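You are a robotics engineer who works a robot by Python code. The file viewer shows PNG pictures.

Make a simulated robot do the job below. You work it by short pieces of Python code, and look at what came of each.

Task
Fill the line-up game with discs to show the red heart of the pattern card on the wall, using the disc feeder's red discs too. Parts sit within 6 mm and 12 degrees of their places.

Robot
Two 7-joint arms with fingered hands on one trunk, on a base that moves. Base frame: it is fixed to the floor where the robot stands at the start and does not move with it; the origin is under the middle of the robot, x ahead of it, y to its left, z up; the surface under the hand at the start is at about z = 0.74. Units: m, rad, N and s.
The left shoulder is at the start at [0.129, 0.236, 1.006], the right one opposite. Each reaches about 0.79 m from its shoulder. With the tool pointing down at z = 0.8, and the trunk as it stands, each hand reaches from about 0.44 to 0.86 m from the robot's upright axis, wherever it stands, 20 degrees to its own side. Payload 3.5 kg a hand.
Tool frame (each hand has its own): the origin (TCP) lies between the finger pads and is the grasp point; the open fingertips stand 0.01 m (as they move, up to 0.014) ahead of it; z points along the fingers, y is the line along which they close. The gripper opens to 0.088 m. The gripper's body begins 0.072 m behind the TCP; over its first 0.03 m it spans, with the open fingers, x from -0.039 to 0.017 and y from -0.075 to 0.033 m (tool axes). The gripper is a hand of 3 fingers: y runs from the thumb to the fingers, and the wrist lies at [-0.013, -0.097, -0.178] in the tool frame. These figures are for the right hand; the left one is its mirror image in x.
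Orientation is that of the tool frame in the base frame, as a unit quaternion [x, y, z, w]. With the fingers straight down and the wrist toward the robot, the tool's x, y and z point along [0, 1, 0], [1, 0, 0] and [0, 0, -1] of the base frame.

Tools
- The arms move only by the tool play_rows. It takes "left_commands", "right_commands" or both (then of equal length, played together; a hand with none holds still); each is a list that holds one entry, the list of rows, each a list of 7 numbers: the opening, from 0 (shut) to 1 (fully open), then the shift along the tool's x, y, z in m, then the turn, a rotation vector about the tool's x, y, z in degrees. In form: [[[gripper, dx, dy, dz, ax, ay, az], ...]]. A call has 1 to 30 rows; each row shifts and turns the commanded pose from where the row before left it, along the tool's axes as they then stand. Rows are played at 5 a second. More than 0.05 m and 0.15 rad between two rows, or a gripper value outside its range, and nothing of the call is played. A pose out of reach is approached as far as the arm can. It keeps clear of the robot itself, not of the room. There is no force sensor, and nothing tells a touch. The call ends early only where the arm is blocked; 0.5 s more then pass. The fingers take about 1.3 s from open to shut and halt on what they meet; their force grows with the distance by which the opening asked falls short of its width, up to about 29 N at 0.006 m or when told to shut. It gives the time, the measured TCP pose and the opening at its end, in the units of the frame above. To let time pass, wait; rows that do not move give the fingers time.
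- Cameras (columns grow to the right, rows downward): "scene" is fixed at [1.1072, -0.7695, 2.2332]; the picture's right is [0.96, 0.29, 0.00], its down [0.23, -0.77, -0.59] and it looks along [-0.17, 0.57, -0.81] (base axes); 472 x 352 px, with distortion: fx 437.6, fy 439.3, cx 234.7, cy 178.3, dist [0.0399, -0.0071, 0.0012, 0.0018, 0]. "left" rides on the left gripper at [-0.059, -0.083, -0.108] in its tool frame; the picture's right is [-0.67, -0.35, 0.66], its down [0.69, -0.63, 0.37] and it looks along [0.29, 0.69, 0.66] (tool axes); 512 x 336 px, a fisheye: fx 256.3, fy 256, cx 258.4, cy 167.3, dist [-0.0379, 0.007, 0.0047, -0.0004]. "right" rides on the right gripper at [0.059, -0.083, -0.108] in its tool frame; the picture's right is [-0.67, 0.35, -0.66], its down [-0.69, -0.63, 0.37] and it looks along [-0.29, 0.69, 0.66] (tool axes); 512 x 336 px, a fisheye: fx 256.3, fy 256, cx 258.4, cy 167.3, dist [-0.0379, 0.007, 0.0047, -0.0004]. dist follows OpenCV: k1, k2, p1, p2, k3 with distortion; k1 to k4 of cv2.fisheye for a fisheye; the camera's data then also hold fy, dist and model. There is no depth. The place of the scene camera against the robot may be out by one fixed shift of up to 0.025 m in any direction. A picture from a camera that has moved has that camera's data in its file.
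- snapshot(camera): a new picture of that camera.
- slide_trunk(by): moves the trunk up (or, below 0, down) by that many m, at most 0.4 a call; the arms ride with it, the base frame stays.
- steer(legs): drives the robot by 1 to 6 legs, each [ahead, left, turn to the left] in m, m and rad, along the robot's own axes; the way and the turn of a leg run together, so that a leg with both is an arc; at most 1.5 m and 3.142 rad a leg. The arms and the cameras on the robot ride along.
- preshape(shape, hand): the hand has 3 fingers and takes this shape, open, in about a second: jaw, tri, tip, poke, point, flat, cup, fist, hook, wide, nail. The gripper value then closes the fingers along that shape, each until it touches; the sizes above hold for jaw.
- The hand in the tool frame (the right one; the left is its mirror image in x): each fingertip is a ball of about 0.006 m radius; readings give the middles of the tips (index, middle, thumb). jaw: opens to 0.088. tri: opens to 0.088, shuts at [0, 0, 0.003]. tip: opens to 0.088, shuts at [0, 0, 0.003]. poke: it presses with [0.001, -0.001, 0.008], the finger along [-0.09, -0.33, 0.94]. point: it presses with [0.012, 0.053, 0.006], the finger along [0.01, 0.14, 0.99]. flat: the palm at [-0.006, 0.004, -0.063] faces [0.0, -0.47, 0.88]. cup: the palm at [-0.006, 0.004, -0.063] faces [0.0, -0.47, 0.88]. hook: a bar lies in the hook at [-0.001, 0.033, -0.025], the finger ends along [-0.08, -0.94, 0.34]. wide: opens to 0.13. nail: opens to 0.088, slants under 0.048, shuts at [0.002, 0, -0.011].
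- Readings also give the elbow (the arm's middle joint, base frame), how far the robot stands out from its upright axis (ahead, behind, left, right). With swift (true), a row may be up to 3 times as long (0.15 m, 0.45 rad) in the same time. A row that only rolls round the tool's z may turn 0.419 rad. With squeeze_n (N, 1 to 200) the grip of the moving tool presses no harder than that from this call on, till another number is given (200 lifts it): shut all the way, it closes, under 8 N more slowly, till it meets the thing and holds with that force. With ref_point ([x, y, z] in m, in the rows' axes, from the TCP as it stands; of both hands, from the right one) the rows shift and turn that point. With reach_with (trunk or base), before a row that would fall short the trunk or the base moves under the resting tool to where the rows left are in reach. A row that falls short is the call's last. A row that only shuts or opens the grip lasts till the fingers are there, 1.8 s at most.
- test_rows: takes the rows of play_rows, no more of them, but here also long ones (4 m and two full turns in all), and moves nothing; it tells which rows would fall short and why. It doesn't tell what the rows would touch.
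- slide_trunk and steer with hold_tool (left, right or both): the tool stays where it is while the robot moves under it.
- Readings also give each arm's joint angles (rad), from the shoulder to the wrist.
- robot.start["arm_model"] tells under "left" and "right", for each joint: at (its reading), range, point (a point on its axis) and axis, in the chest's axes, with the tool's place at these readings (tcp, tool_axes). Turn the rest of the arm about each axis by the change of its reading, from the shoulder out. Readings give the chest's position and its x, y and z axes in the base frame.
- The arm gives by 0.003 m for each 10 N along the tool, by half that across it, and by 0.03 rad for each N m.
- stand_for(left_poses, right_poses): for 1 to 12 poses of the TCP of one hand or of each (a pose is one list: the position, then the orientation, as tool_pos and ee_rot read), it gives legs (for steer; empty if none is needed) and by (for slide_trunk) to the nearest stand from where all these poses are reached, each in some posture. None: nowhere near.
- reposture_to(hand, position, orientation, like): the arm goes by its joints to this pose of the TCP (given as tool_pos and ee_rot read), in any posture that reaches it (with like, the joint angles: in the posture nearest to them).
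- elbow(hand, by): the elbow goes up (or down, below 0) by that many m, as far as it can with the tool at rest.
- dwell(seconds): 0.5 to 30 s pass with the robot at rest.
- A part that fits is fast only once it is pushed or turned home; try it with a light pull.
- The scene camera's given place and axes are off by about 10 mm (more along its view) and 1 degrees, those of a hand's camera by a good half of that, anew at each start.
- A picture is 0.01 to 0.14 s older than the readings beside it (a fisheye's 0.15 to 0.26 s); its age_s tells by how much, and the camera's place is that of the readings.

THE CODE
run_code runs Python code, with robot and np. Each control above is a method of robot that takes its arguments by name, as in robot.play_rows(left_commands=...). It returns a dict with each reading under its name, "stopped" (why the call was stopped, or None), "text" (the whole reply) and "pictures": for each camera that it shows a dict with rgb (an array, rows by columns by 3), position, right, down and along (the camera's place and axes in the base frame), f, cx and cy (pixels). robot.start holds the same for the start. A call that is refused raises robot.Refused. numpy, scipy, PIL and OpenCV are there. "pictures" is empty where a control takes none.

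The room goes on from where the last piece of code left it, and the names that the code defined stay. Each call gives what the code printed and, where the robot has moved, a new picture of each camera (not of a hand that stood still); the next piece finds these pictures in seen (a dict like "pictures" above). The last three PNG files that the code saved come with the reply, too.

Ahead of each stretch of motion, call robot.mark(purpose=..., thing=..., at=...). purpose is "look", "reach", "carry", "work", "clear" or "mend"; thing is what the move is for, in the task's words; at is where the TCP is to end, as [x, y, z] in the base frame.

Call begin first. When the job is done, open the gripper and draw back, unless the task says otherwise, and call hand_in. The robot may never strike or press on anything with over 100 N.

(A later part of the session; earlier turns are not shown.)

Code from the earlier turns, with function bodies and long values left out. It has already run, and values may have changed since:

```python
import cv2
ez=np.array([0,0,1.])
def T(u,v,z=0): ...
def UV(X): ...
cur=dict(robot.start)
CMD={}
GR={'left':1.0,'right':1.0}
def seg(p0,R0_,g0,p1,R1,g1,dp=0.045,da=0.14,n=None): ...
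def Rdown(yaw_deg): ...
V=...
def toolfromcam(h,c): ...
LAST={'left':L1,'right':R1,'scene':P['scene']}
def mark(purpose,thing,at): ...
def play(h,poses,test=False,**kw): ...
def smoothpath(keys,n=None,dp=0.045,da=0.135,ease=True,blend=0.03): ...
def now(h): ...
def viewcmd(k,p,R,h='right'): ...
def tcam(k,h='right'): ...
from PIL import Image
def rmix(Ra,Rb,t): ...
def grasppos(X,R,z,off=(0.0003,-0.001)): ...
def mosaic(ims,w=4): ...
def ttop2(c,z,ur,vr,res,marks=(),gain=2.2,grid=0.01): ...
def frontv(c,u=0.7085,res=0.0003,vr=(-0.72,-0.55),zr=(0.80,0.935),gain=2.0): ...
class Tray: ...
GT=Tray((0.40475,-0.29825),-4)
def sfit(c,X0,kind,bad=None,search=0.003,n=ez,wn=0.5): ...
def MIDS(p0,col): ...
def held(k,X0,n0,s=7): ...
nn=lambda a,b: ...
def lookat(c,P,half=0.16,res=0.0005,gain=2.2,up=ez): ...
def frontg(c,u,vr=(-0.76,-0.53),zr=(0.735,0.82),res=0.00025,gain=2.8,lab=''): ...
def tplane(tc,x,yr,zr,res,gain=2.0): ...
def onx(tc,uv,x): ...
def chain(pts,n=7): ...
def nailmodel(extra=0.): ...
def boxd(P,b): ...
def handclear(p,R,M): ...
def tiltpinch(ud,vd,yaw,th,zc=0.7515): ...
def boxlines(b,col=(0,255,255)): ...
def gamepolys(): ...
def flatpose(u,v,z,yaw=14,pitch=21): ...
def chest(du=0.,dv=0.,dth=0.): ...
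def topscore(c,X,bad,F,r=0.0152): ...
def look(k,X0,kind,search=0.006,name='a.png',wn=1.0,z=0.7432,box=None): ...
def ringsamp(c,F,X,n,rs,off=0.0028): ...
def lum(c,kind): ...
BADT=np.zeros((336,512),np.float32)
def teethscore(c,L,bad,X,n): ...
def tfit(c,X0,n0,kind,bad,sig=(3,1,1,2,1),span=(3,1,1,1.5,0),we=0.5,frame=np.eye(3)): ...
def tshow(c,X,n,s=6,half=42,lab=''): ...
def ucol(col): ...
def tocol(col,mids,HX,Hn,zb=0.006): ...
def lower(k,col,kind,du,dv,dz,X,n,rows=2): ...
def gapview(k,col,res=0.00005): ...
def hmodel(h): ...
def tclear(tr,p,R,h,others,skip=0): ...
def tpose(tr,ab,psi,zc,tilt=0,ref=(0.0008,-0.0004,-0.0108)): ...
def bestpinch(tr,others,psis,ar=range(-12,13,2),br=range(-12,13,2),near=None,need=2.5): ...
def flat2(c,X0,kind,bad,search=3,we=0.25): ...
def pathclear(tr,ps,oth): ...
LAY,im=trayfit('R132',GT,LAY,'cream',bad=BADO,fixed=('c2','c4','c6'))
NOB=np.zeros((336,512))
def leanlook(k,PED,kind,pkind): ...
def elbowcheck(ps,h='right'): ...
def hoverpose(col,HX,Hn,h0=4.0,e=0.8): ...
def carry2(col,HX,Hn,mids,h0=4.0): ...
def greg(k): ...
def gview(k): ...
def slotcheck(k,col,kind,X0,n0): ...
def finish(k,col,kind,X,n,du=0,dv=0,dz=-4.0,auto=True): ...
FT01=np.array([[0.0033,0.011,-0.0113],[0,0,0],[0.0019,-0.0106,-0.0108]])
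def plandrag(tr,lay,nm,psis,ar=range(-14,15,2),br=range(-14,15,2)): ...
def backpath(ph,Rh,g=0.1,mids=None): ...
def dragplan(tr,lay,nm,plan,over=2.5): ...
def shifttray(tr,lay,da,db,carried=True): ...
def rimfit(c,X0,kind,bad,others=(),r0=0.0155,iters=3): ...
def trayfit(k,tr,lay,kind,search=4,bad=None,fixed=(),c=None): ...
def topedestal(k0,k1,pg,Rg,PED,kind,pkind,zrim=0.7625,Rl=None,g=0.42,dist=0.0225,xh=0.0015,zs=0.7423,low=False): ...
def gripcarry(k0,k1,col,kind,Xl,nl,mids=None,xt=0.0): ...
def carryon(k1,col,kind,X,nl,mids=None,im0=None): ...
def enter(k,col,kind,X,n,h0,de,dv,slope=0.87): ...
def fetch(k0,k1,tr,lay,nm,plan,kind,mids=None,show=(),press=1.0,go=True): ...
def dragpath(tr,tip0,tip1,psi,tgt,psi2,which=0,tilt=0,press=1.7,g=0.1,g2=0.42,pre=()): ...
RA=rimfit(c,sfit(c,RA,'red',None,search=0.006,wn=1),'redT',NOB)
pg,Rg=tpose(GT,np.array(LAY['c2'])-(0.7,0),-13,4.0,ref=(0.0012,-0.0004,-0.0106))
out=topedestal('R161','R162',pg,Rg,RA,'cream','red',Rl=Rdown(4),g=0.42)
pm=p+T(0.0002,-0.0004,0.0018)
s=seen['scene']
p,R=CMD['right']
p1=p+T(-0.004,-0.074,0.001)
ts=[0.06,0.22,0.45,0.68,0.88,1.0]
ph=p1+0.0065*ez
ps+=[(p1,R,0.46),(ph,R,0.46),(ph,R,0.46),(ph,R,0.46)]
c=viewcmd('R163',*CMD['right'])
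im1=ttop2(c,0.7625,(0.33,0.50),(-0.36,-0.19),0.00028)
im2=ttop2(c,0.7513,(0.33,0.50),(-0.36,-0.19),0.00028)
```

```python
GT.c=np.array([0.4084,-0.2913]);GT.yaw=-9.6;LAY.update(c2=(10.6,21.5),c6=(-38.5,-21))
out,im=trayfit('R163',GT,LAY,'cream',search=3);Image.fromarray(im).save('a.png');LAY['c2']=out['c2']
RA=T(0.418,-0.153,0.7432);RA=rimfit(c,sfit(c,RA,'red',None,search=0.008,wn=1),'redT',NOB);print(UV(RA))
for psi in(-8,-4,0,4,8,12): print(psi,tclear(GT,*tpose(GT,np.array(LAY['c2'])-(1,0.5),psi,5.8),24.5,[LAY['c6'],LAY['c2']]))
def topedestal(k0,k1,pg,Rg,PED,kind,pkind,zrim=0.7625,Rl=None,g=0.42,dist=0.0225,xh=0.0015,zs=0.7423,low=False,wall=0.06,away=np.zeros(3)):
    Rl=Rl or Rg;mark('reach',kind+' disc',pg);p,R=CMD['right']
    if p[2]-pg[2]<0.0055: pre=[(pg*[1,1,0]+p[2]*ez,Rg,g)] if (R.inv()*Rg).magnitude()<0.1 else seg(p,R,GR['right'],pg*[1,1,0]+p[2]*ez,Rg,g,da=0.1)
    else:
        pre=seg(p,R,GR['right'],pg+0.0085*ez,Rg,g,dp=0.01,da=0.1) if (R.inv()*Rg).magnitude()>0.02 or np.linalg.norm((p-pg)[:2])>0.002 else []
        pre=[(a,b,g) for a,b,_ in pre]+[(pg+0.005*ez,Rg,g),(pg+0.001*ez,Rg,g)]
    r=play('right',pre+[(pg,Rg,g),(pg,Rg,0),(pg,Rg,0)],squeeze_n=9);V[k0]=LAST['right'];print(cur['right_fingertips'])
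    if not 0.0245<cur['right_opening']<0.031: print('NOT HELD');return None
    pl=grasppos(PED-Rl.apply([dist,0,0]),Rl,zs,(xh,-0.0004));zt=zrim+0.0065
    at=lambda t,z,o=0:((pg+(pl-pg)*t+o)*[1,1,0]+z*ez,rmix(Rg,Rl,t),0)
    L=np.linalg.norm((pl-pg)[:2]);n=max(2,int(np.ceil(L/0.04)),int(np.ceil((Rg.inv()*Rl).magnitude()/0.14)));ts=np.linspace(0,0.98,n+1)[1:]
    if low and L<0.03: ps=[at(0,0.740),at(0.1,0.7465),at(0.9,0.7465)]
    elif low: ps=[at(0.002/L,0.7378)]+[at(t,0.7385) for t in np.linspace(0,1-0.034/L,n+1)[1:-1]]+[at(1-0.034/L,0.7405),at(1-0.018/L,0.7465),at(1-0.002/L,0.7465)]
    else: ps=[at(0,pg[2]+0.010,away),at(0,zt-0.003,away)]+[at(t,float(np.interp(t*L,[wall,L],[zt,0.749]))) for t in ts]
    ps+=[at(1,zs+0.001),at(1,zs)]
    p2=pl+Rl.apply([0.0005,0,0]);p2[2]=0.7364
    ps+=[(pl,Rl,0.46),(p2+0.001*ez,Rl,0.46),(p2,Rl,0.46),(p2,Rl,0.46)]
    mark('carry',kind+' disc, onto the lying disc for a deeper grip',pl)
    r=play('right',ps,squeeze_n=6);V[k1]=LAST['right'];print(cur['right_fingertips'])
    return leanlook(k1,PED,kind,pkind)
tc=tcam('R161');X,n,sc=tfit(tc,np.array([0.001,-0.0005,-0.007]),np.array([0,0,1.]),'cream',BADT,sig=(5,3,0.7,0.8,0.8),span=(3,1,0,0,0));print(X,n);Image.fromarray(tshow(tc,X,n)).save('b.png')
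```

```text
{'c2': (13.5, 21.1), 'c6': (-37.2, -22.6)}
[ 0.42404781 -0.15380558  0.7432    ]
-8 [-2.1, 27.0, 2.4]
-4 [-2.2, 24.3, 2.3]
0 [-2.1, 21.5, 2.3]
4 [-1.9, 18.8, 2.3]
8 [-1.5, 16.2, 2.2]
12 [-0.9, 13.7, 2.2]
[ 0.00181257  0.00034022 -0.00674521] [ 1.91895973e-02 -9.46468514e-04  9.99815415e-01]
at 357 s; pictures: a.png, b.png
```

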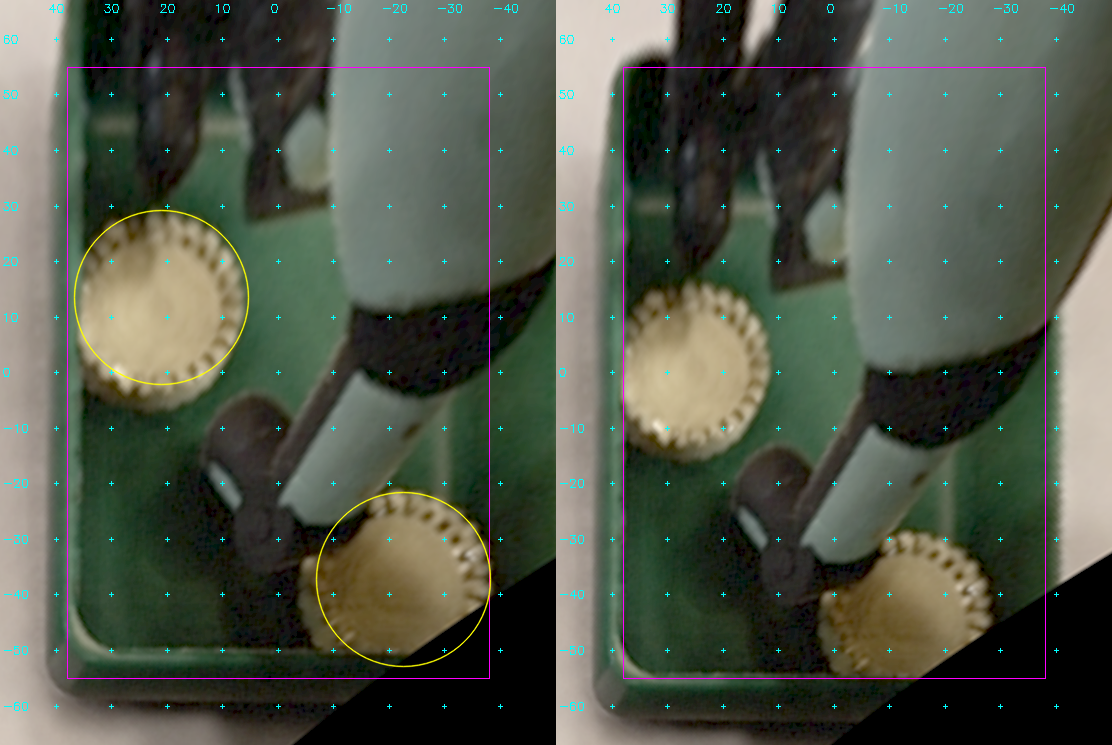

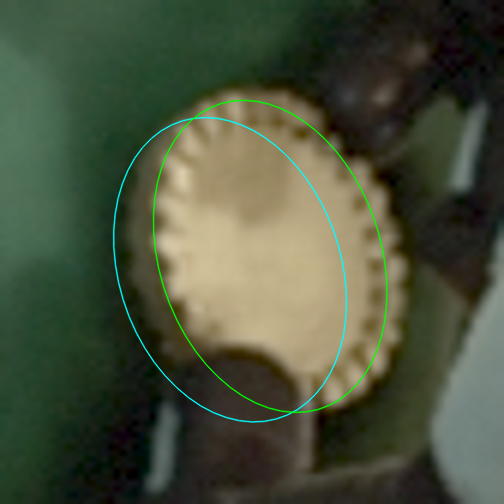

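```python
print(tclear(GT,*tpose(GT,(11.2,20.6),9,5.8),24.5,[LAY['c6'],LAY['c2']]))
pg,Rg=tpose(GT,(11.2,20.6),9,4.0,ref=(0.0012,-0.0004,-0.0106))
out=topedestal('R164','R165',pg,Rg,RA,'cream','red',Rl=Rdown(6),g=0.42,wall=0.045,away=T(0,-0.003,0))
```

```text
[-0.2, 15.3, 1.0]
right cmd [ 0.4233 -0.2741  0.7386] cam [-1.4 -0.8 -0.3] rd [-0.1 -0.8  0.2] deg [-0.21  0.2   0.32] open 0.0268 q [ 0.99  0.85 -0.75  2.24  1.21 -2.1   1.93] elb [ 0.24 -0.55  0.84] t 358.8
[[0.0015, 0.019, -0.0108], [-0.0072, -0.0024, -0.0457], [0.0015, -0.0206, -0.0113]]
right cmd [ 0.4269 -0.1771  0.7364] cam [ 0.1 -0.8 -2. ] rd [ 0.2 -0.9 -0.6] deg [-0.1   0.26 -0.04] open 0.0409 q [ 1.15  0.6  -0.89  2.09  1.18 -2.15  1.96] elb [ 0.28 -0.47  0.83] t 361.9
[[0.001, 0.0257, -0.0098], [-0.0073, -0.0027, -0.0404], [-0.0003, -0.0275, -0.0116]]
az 182.7 L 19.4
stand [23.7 -0.6 -6.8] lean [  2.5   0.4 -11.5] [ 0.31 -0.01  0.95] teeth [  2.9  -0.3 -11.6] [0.33 0.03 0.94] 0.37
at 362 s; pictures: scene, right, a.png
```

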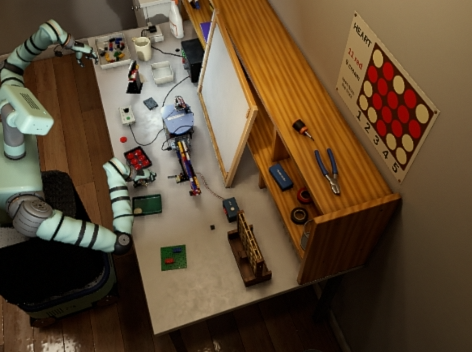

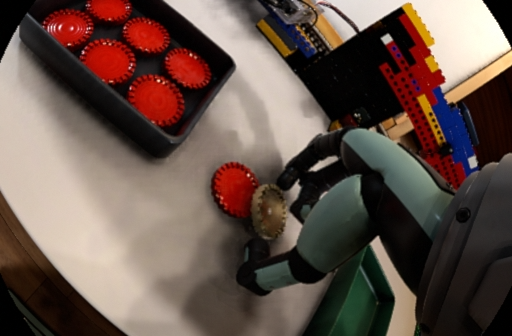

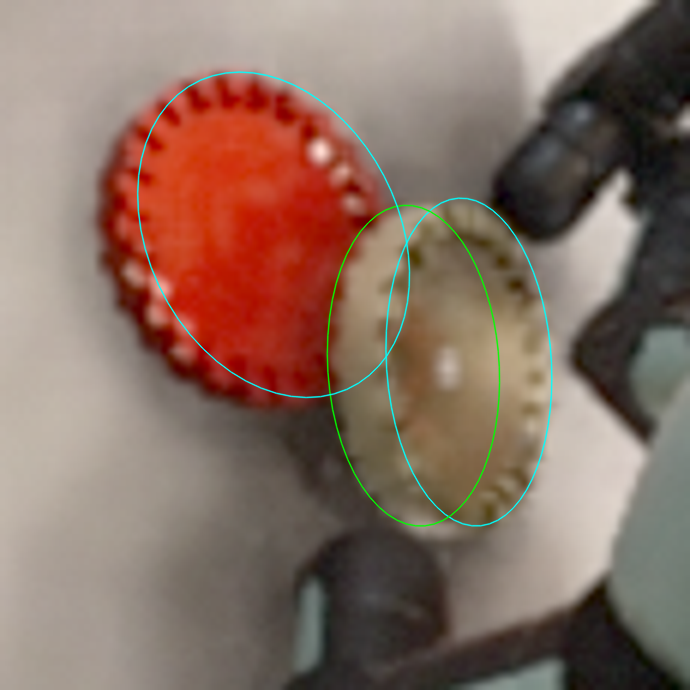

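```python
RA=out[2];LAY.pop('c2')
out2=gripcarry('R166','R167',5,'cream',out[0],out[1])
```

```text
right cmd [ 0.4272 -0.1746  0.7364] cam [-0.4 -1.2 -1.8] rd [-0.2 -0.2 -0.1] deg [-0.11  0.23 -0.  ] open 0.0265 q [ 1.16  0.59 -0.9   2.08  1.18 -2.15  1.96] elb [ 0.28 -0.47  0.83] t 364.0
gripped [ -1.2   1.1 -10.2] [ 0.33 -0.02  0.94] [[0.0027, 0.0187, -0.0097], [-0.0071, -0.0028, -0.0453], [0.0015, -0.0213, -0.0115]] off -3.3
arm axis to table 0.111 at row 0 [ 0.29 -0.47  0.84] end elbow [ 0.28 -0.54  0.91] miss 0.0000 joint room 0.17
right cmd [ 0.7236 -0.7168  0.9434] cam [ 0.9 -1.1 -0.1] rd [1.2 0.6 0.4] deg [-0.15  0.13  0.18] open 0.0277 q [ 1.24  0.82  0.1   0.86  0.04 -0.88  2.29] elb [ 0.29 -0.54  0.91] t 368.9
R167 disc [-2.3  1.7 -9.9] [ 0.28 -0.05  0.96] tips [[2.0, 17.4, -10.3], [-0.5, -21.4, -12.0]] | vs slot: bottom [-3.8 -0.1  4.3] tips [-3.8  3.8 23.2] n [ 1.    0.01 -0.01] tcp-cmd [ 1.5  1.2 -1.1] 24 [ 0.5  2.6 -1.1]
lands at 0.1
at 369 s; pictures: scene, right, a.png
```

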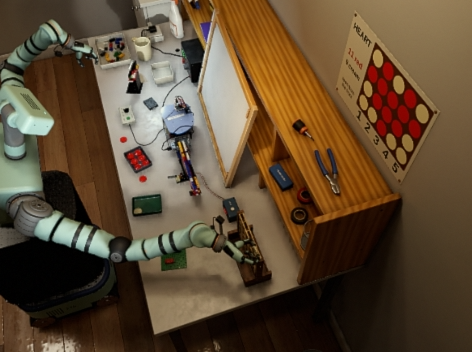

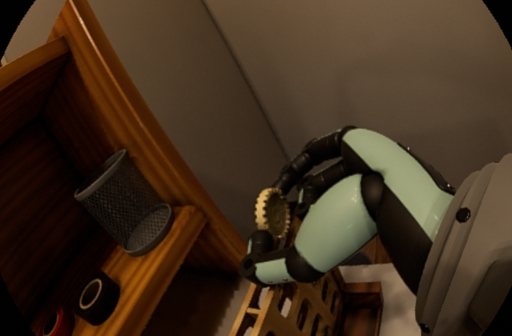

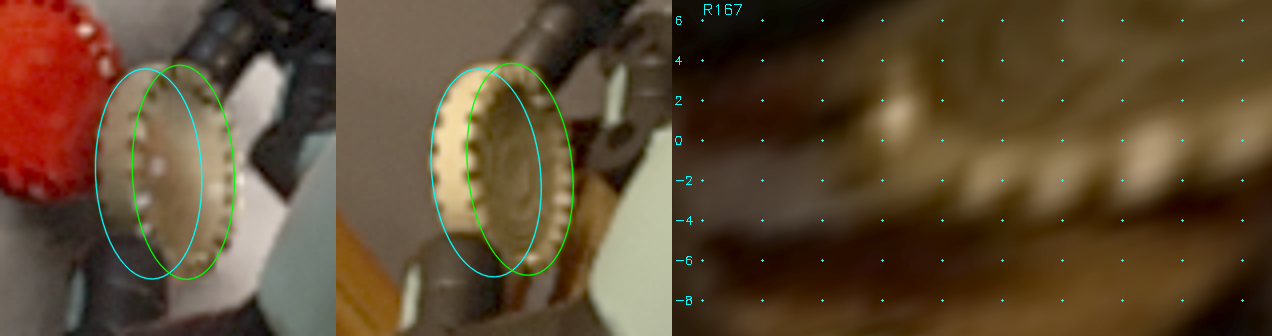

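```python
X,n,bot,tip=out2
res=enter('R168',5,'cream',X,n,4.4,1.5,0.0)
```

```text
right cmd [ 0.7296 -0.7168  0.9364] cam [ 1.7 -0.2 -1.5] rd [1.5 0.4 2. ] deg [-0.17  0.16  0.18] open 0.0277 q [ 1.27  0.81  0.09  0.8   0.   -0.83  2.31] elb [ 0.29 -0.53  0.91] t 369.8
R168 disc [ -2.4   2.6 -10. ] [ 0.27 -0.04  0.96] tips [[2.0, 17.4, -10.3], [-0.5, -21.4, -12.0]] | vs slot: bottom [ 2.4 -1.1 -1.6] tips [ 2.7  3.6 17.4] n [ 1.    0.   -0.02] tcp-cmd [2.  1.  0.1] 24 [0.5 2.  0. ]
tips, disc, arm gave [ 0.  -0.1  0.1] free True
right cmd [ 0.7294 -0.7168  0.9324] cam [ 2.2 -0.3 -0.6] rd [1.5 0.5 0.8] deg [-0.12  0.15  0.2 ] open 0.0277 q [ 1.26  0.81  0.09  0.79 -0.01 -0.83  2.31] elb [ 0.29 -0.53  0.91] t 370.5
R168f disc [ -1.9   3.3 -10. ] [0.3  0.   0.95] tips [[2.0, 17.4, -10.3], [-0.5, -21.4, -12.0]] | vs slot: bottom [ 3.1 -2.  -5.2] tips [ 2.8  3.4 13.3] n [ 1.   -0.03  0.01] tcp-cmd [2.2 0.8 0. ] 22 [0.5 1.9 0.1]
tips, disc, arm gave [ 0.   0.6 -0.2] free True
{1: ['c', 'c'], 2: ['c'], 3: ['r', 'r', 'r'], 4: ['c'], 5: ['c', 'c']}
at 372 s; pictures: scene, right, b.png, a.png
```

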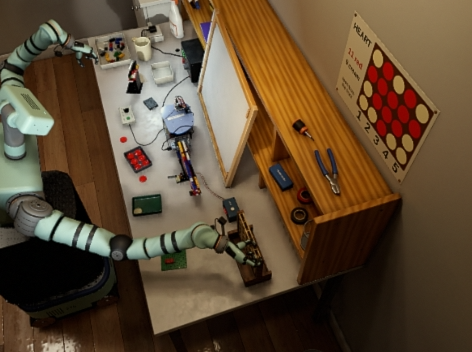

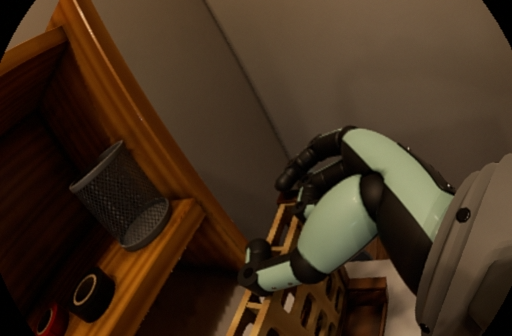

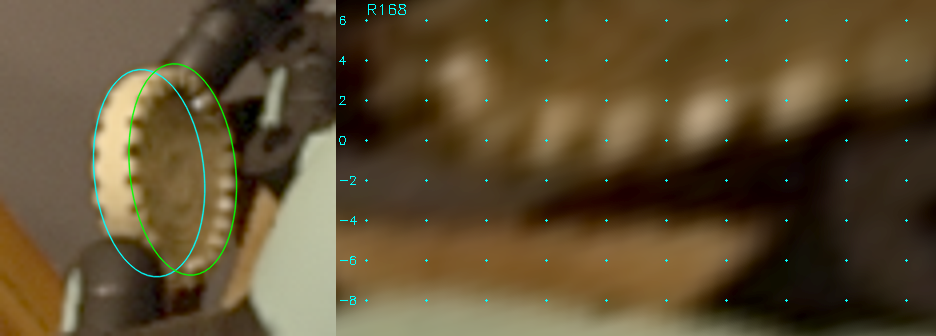

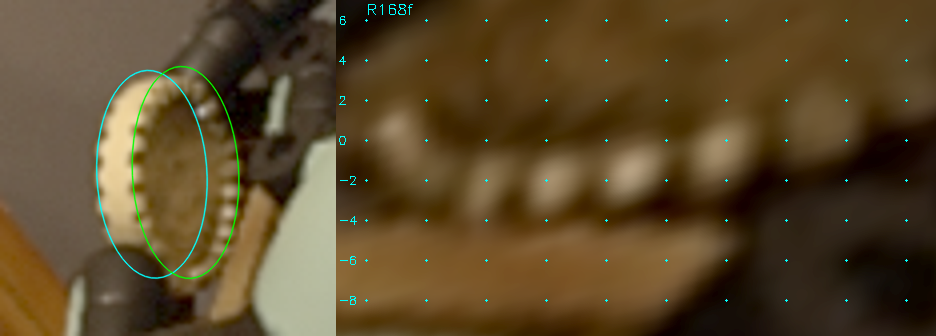

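```python
LAY['c6']=(-38.3,-21.5)
for psi in(0,8,16,24):
  for tilt in(0,6,9):
    t0=np.array(LAY['c6'])+(5,1);t1=np.array([6+5+3,2+1+1.5])
    cl=[tclear(GT,*tpose(GT,t0+(t1-t0)*t,psi,10.4,tilt,FT01[2]),10.8,[])[0] for t in(0,0.3,1)]
    p,R=tpose(GT,t0,psi,10.4,tilt,FT01[2]);print(psi,tilt,cl,'index z',round((p+R.apply(FT01[0]))[2]*1000-GT.zf*1000,1))
print([(psi,tclear(GT,*tpose(GT,(4,2),psi,5.8),25,[])) for psi in(0,8,16,24)])
```

```text
0 0 [-3.0, 9.4, 1.1] index z 10.9
0 6 [-0.8, 8.3, -2.1] index z 8.6
0 9 [0.3, 8.1, -3.6] index z 7.5
8 0 [-2.9, 10.2, 0.7] index z 10.9
8 6 [-0.7, 11.8, -2.9] index z 8.6
8 9 [0.4, 12.5, -4.2] index z 7.5
16 0 [-2.4, 10.8, 0.5] index z 10.9
16 6 [-0.3, 12.3, -3.2] index z 8.6
16 9 [0.8, 13.2, -4.4] index z 7.5
24 0 [-1.7, 9.8, 0.7] index z 10.9
24 6 [0.3, 10.8, -2.8] index z 8.6
24 9 [1.4, 11.3, -4.0] index z 7.5
[(0, [5.2]), (8, [5.9]), (16, [7.4]), (24, [9.6])]
at 372 s; pictures: none, as the robot has not moved
```

```python
def dragpath(tr,tip0,tip1,psi,tgt,psi2,which=0,tilt=0,press=1.7,g=0.1,g2=0.42,pre=(),tilt2=None):
    f=np.array(cur['right_fingertips']) if abs(GR['right']-g)<0.01 else np.array([FT01[0],FT01[0],FT01[2]]);ref=f[which] if which in(0,2) else (f[0]+f[2])/2
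    tilt2=tilt if tilt2 is None else tilt2
    z=6.3+5.7;P_=lambda t,zc:tpose(tr,tip0+(tip1-tip0)*t,psi,zc,tilt+(tilt2-tilt)*t,ref)+(g,)
    tip0,tip1=np.array(tip0,float),np.array(tip1,float);top=P_(0,z+5)
    ps=smoothpath([now('right')]+list(pre)+[top],dp=0.012 if abs(GR['right']-g)>0.01 else 0.018,da=0.1,blend=0.008,ease=False)+[P_(0,z),P_(0,z-press)]
    n=max(2,int(np.ceil(np.linalg.norm(tip1-tip0)/11)));ps+=[P_(t,z-press) for t in np.r_[0.3/n,np.arange(1,n+1)/n]]+[P_(1,z-press),P_(1,z+3)]
    ph,Rh=tpose(tr,tgt,psi2,z+3.5)
    ps+=seg(ps[-1][0],ps[-1][1],g,ph,Rh,g2,dp=0.012,da=0.1,n=max(2,int(np.ceil((ps[-1][1].inv()*Rh).magnitude()/0.1))))+[(ph,Rh,g2)]*2
    return ps
t0=np.array(LAY['c6'])+(4.5,1)
ph,Rh=tpose(GT,t0,16,30,9,FT01[2]);ps=backpath(ph,Rh,0.1)[:-1];elbowcheck(ps)
mark('reach','cream disc in the tray',ph);play('right',ps,squeeze_n=9);V['R169']=LAST['right']
c=viewcmd('R169',*CMD['right'])
out,im=trayfit('R169',GT,LAY,'cream',search=3);Image.fromarray(im).save('a.png');print(cur['right_fingertips'])
```

```text
arm axis to table 0.168 at row 1 [ 0.25 -0.57  0.89] end elbow [ 0.23 -0.59  0.89] miss 0.0000 joint room 0.15
right cmd [ 0.3806 -0.3068  0.7629] cam [ 0.1 -1.8 -1.2] rd [ 0.5 -1.7  0.5] deg [0.02 0.07 0.37] open 0.0082 q [ 1.04  1.1  -0.73  2.36  1.51 -1.97  1.84] elb [ 0.23 -0.6   0.9 ] t 376.2
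{'c6': (-37.2, -21.5)}
[[0.0028, 0.0113, -0.0098], [-0.0068, -0.0032, -0.0398], [0.0011, -0.0109, -0.0112]]
at 376 s; pictures: scene, right, a.png
```

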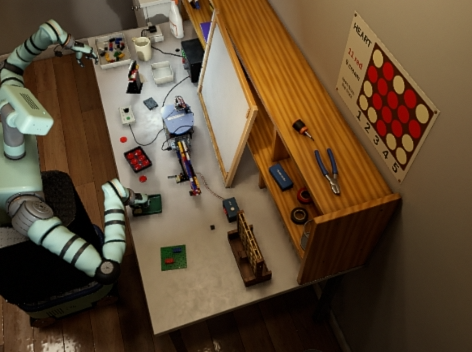

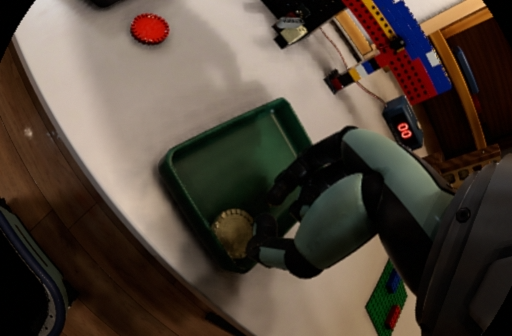

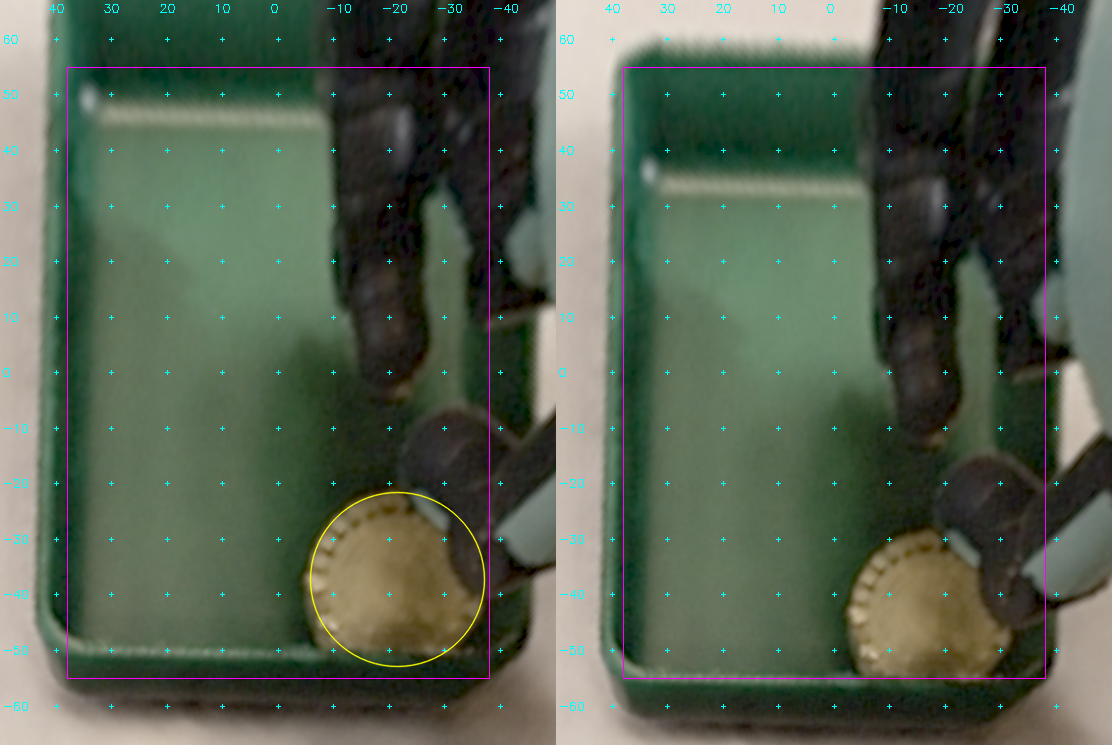

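```python
t0=np.array([-32.,-20.5]);t1=np.array([12.,2.5])
ps=dragpath(GT,t0,t1,16,(6,1),16,2,9,press=1.5,tilt2=0);print(pathclear(GT,ps,[]));elbowcheck(ps)
mark('work','draw a cream disc to the middle of the tray',ps[-7][0]);play('right',ps);V['R170']=LAST['right']
LAY['c6']=(4,0)
out,im=trayfit('R170',GT,LAY,'cream',search=7);Image.fromarray(im).save('a.png')
```

```text
[6.6, 2.6, 1.5, 3.5, 8.8, 15.3, 16.2, 8.2, 1.5, 1.5, 5.1, 7.4, 8.4, 8.4, 8.4]
arm axis to table 0.158 at row 9 [ 0.23 -0.58  0.87] end elbow [ 0.23 -0.58  0.87] miss 0.0000 joint room 0.18
right cmd [ 0.415  -0.2921  0.7499] cam [ 0.6 -1.3 -0.6] rd [ 0.3 -1.1 -1.1] deg [-0.29  0.2   0.16] open 0.036 q [ 0.99  0.99 -0.73  2.31  1.23 -1.92  1.76] elb [ 0.23 -0.58  0.87] t 379.4
{'c6': (-4.2, -3.7)}
at 379 s; pictures: scene, right, a.png
```

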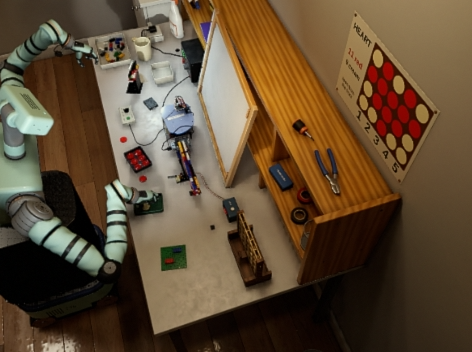

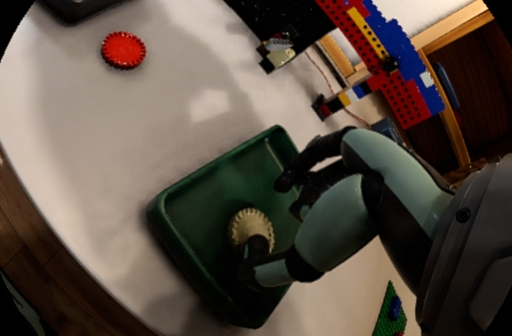

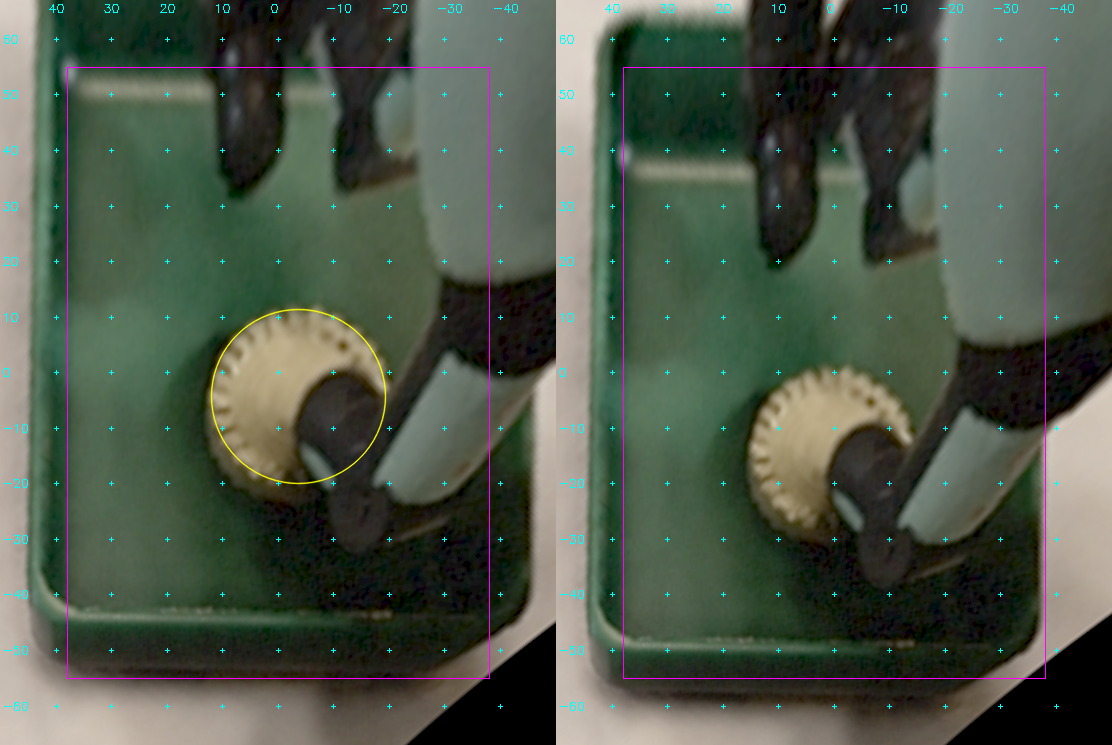

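```python
LAY.update(out);shifttray(GT,LAY,5.7,2,carried=False);print(LAY)
for psi in(24,28,31,34,37):
    d=np.array([np.cos(np.radians(psi)),np.sin(np.radians(psi))])*1.2
    print(psi,tclear(GT,*tpose(GT,np.array(LAY['c6'])+d,psi,5.8),24.3,[LAY['c6']]))
c=viewcmd('R170',*CMD['right']);RA=rimfit(c,sfit(c,RA,'red',None,search=0.006,wn=1),'redT',NOB);print(UV(RA))
```

```text
{'c6': (-9.9, -5.7)}
24 [-0.3, 1.1]
28 [0.9, 1.1]
31 [1.9, 1.1]
34 [2.3, 1.1]
37 [0.6, 1.1]
[ 0.42241416 -0.15266448  0.7432    ]
at 379 s; pictures: none, as the robot has not moved
```

```python
psi=32;d=np.array([np.cos(np.radians(psi)),np.sin(np.radians(psi))])*1.0
pg,Rg=tpose(GT,np.array(LAY['c6'])+d,psi,4.0,ref=(0.0012,-0.0004,-0.0106))
out=topedestal('R171','R172',pg,Rg,RA,'cream','red',Rl=Rdown(16),g=0.41,wall=0.075)
```

```text
right cmd [ 0.4054 -0.2948  0.7386] cam [ 0.5 -0.8 -0.9] rd [ 0.1 -0.6  1.2] deg [-0.36  0.14  0.22] open 0.0279 q [ 0.89  1.06 -0.67  2.31  1.19 -1.61  1.34] elb [ 0.2  -0.6   0.87] t 381.6
[[0.0005, 0.0192, -0.011], [-0.0067, -0.0025, -0.0421], [0.0008, -0.021, -0.012]]
right cmd [ 0.4293 -0.1751  0.7364] cam [-0.4 -1.2 -0.4] rd [-0.1 -0.4  0.4] deg [-0.15  0.32  0.15] open 0.0403 q [ 1.18  0.68 -0.92  2.09  1.15 -1.92  1.72] elb [ 0.28 -0.49  0.85] t 385.0
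[[0.0013, 0.0259, -0.0112], [-0.0077, -0.0029, -0.0395], [0.0001, -0.0266, -0.0109]]
az 180.1 L 20.2
stand [26.7 -0.3 -6.8] lean [  4.8  -0.3 -11.4] [ 0.3  -0.    0.95] teeth [  4.4  -0.5 -11.3] [0.31 0.01 0.95] 0.46
at 385 s; pictures: scene, right, a.png
```

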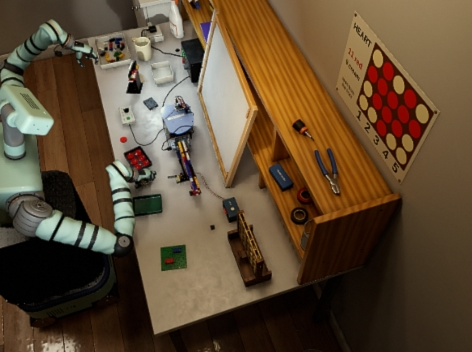

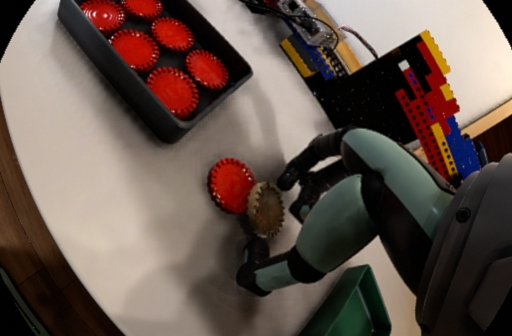

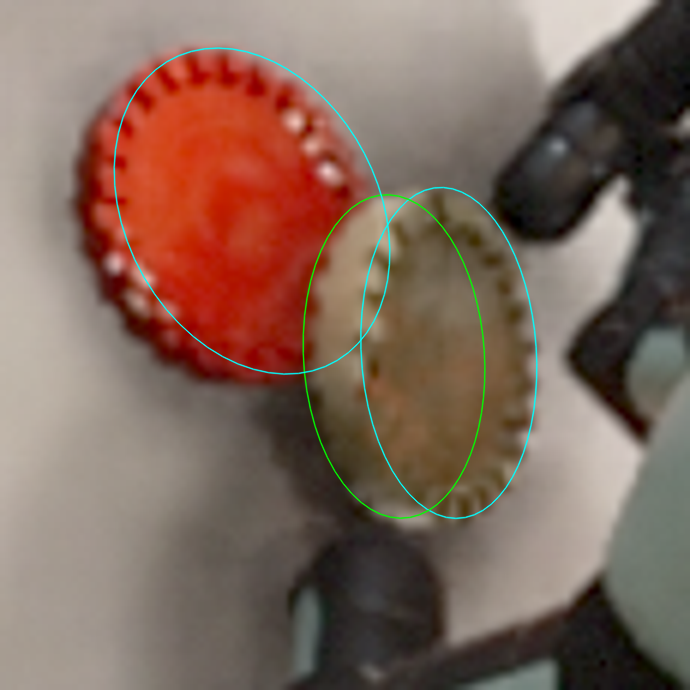

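```python
RA=out[2];LAY.pop('c6')
out2=gripcarry('R173','R174',3,'cream',out[0],out[1],xt=0.0005)
```

```text
right cmd [ 0.428  -0.171   0.7364] cam [ 0.5 -1.1 -1.5] rd [ 0.8 -1.6  0.3] deg [-0.19  0.26  0.07] open 0.0274 q [ 1.19  0.66 -0.92  2.09  1.15 -1.93  1.73] elb [ 0.28 -0.49  0.85] t 387.0
gripped [ -0.1   0.8 -10.3] [0.29 0.01 0.96] [[0.0009, 0.0189, -0.0115], [-0.0077, -0.0039, -0.0461], [0.0017, -0.0209, -0.0118]] off -1.4
arm axis to table 0.126 at row 0 [ 0.29 -0.48  0.86] end elbow [ 0.28 -0.54  0.89] miss 0.0000 joint room 0.18
right cmd [ 0.7238 -0.6442  0.9424] cam [ 1.3  0.3 -0.5] rd [1.2 0.5 1.5] deg [-0.2   0.12  0.18] open 0.0266 q [ 1.18  0.78 -0.02  1.1   0.07 -1.11  2.51] elb [ 0.28 -0.53  0.88] t 392.8
R174 disc [ 0.2  2.1 -9.9] [ 0.3  -0.03  0.95] tips [[1.5, 17.9, -10.0], [1.7, -20.9, -11.8]] | vs slot: bottom [-3.7 -2.   6.4] tips [-4.5  1.7 23.7] n [1.   0.01 0.01] tcp-cmd [ 0.7 -0.4 -0.4] 26 [-0.5  0.3 -0.6]
lands at 2.1
at 393 s; pictures: scene, right, a.png
```

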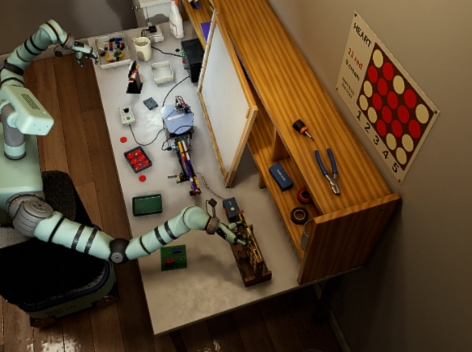

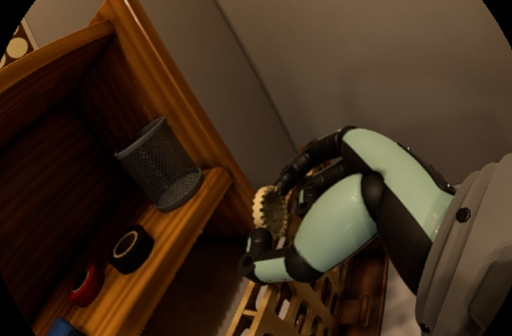

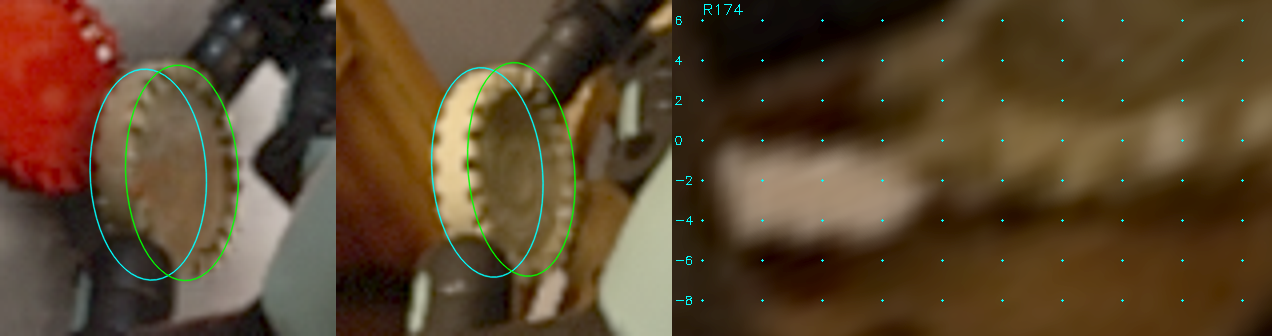

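```python
X,n,bot,tip=out2
res=enter('R175',3,'cream',X,n,5.6,0.2,0.0)
```

```text
right cmd [ 0.7295 -0.6442  0.9342] cam [ 0.9  0.2 -0.5] rd [1.6 0.4 1.3] deg [-0.17  0.14  0.11] open 0.0266 q [ 1.19  0.77 -0.03  1.05  0.04 -1.07  2.52] elb [ 0.28 -0.53  0.89] t 394.0
R175 disc [  0.4   2.  -10.3] [ 0.29 -0.02  0.96] tips [[1.5, 17.9, -10.0], [1.7, -20.9, -11.8]] | vs slot: bottom [ 2.1 -1.1 -1.1] tips [ 1.7  2.4 15.9] n [1.   0.   0.01] tcp-cmd [1.1 0.3 0.1] 28 [-0.   1.1 -0.1]
tips, disc, arm gave [ 0.   0.1 -0.1] free True
right cmd [ 0.7293 -0.6442  0.9302] cam [0.5 1.  0.4] rd [2.1 0.6 1.7] deg [-0.22  0.09  0.12] open 0.0266 q [ 1.18  0.77 -0.03  1.05  0.04 -1.07  2.52] elb [ 0.28 -0.53  0.88] t 394.6
R175f disc [  0.7   2.8 -10.2] [0.31 0.   0.95] tips [[1.5, 17.9, -10.0], [1.7, -20.9, -11.8]] | vs slot: bottom [ 2.5 -2.5 -4.1] tips [ 1.6  2.  12.6] n [ 1.   -0.02  0.03] tcp-cmd [ 1.2 -0.1  0.8] 25 [ 0.   0.2 -0. ]
tips, disc, arm gave [0.  0.4 0.6] free True
{1: ['c', 'c'], 2: ['c'], 3: ['r', 'r', 'r', 'c'], 4: ['c'], 5: ['c', 'c']}
at 396 s; pictures: scene, right, b.png, a.png
```

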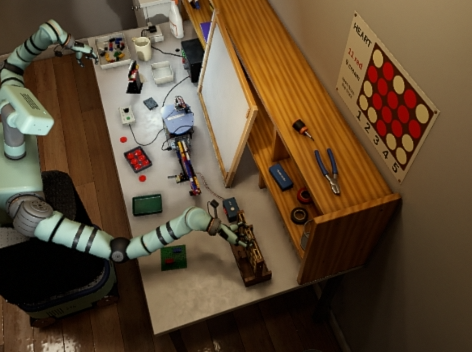

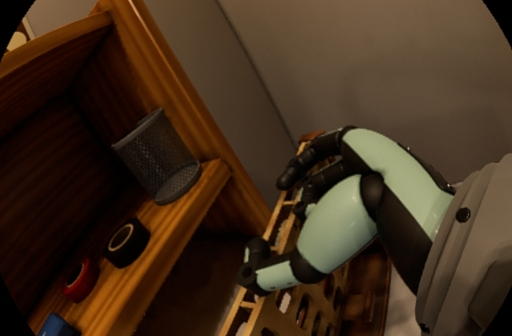

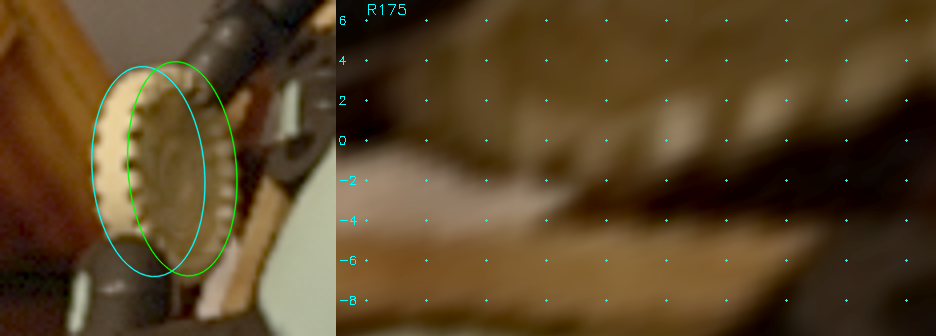

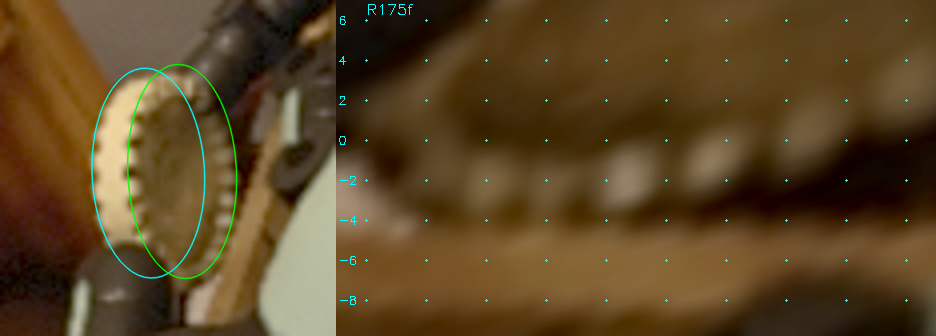

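```python
def camat(k):
    p,R=toolfromcam('right',V[k]);return viewcmd(k,p,R)
ims=[]
for k in('R165','R172'):
    c=camat(k);ims+=[ttop2(c,0.7625,(0.35,0.50),(-0.125,0.03),0.00028),ttop2(c,0.7513,(0.35,0.50),(-0.125,0.03),0.00028)]
Image.fromarray(mosaic(ims,2)).save('a.png')
c=camat('R169');Image.fromarray(lookat(V['R175fr'],T(0.71,-0.645,0.86),half=0.1,res=0.0003)).save('b.png')
Image.fromarray(frontv(camat('R160'),res=0.0003,vr=(-0.76,-0.53),zr=(0.77,0.935))).save('c.png')
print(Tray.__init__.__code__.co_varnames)
```

```text
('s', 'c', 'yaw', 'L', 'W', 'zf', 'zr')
at 396 s; pictures: a.png, b.png, c.png
```

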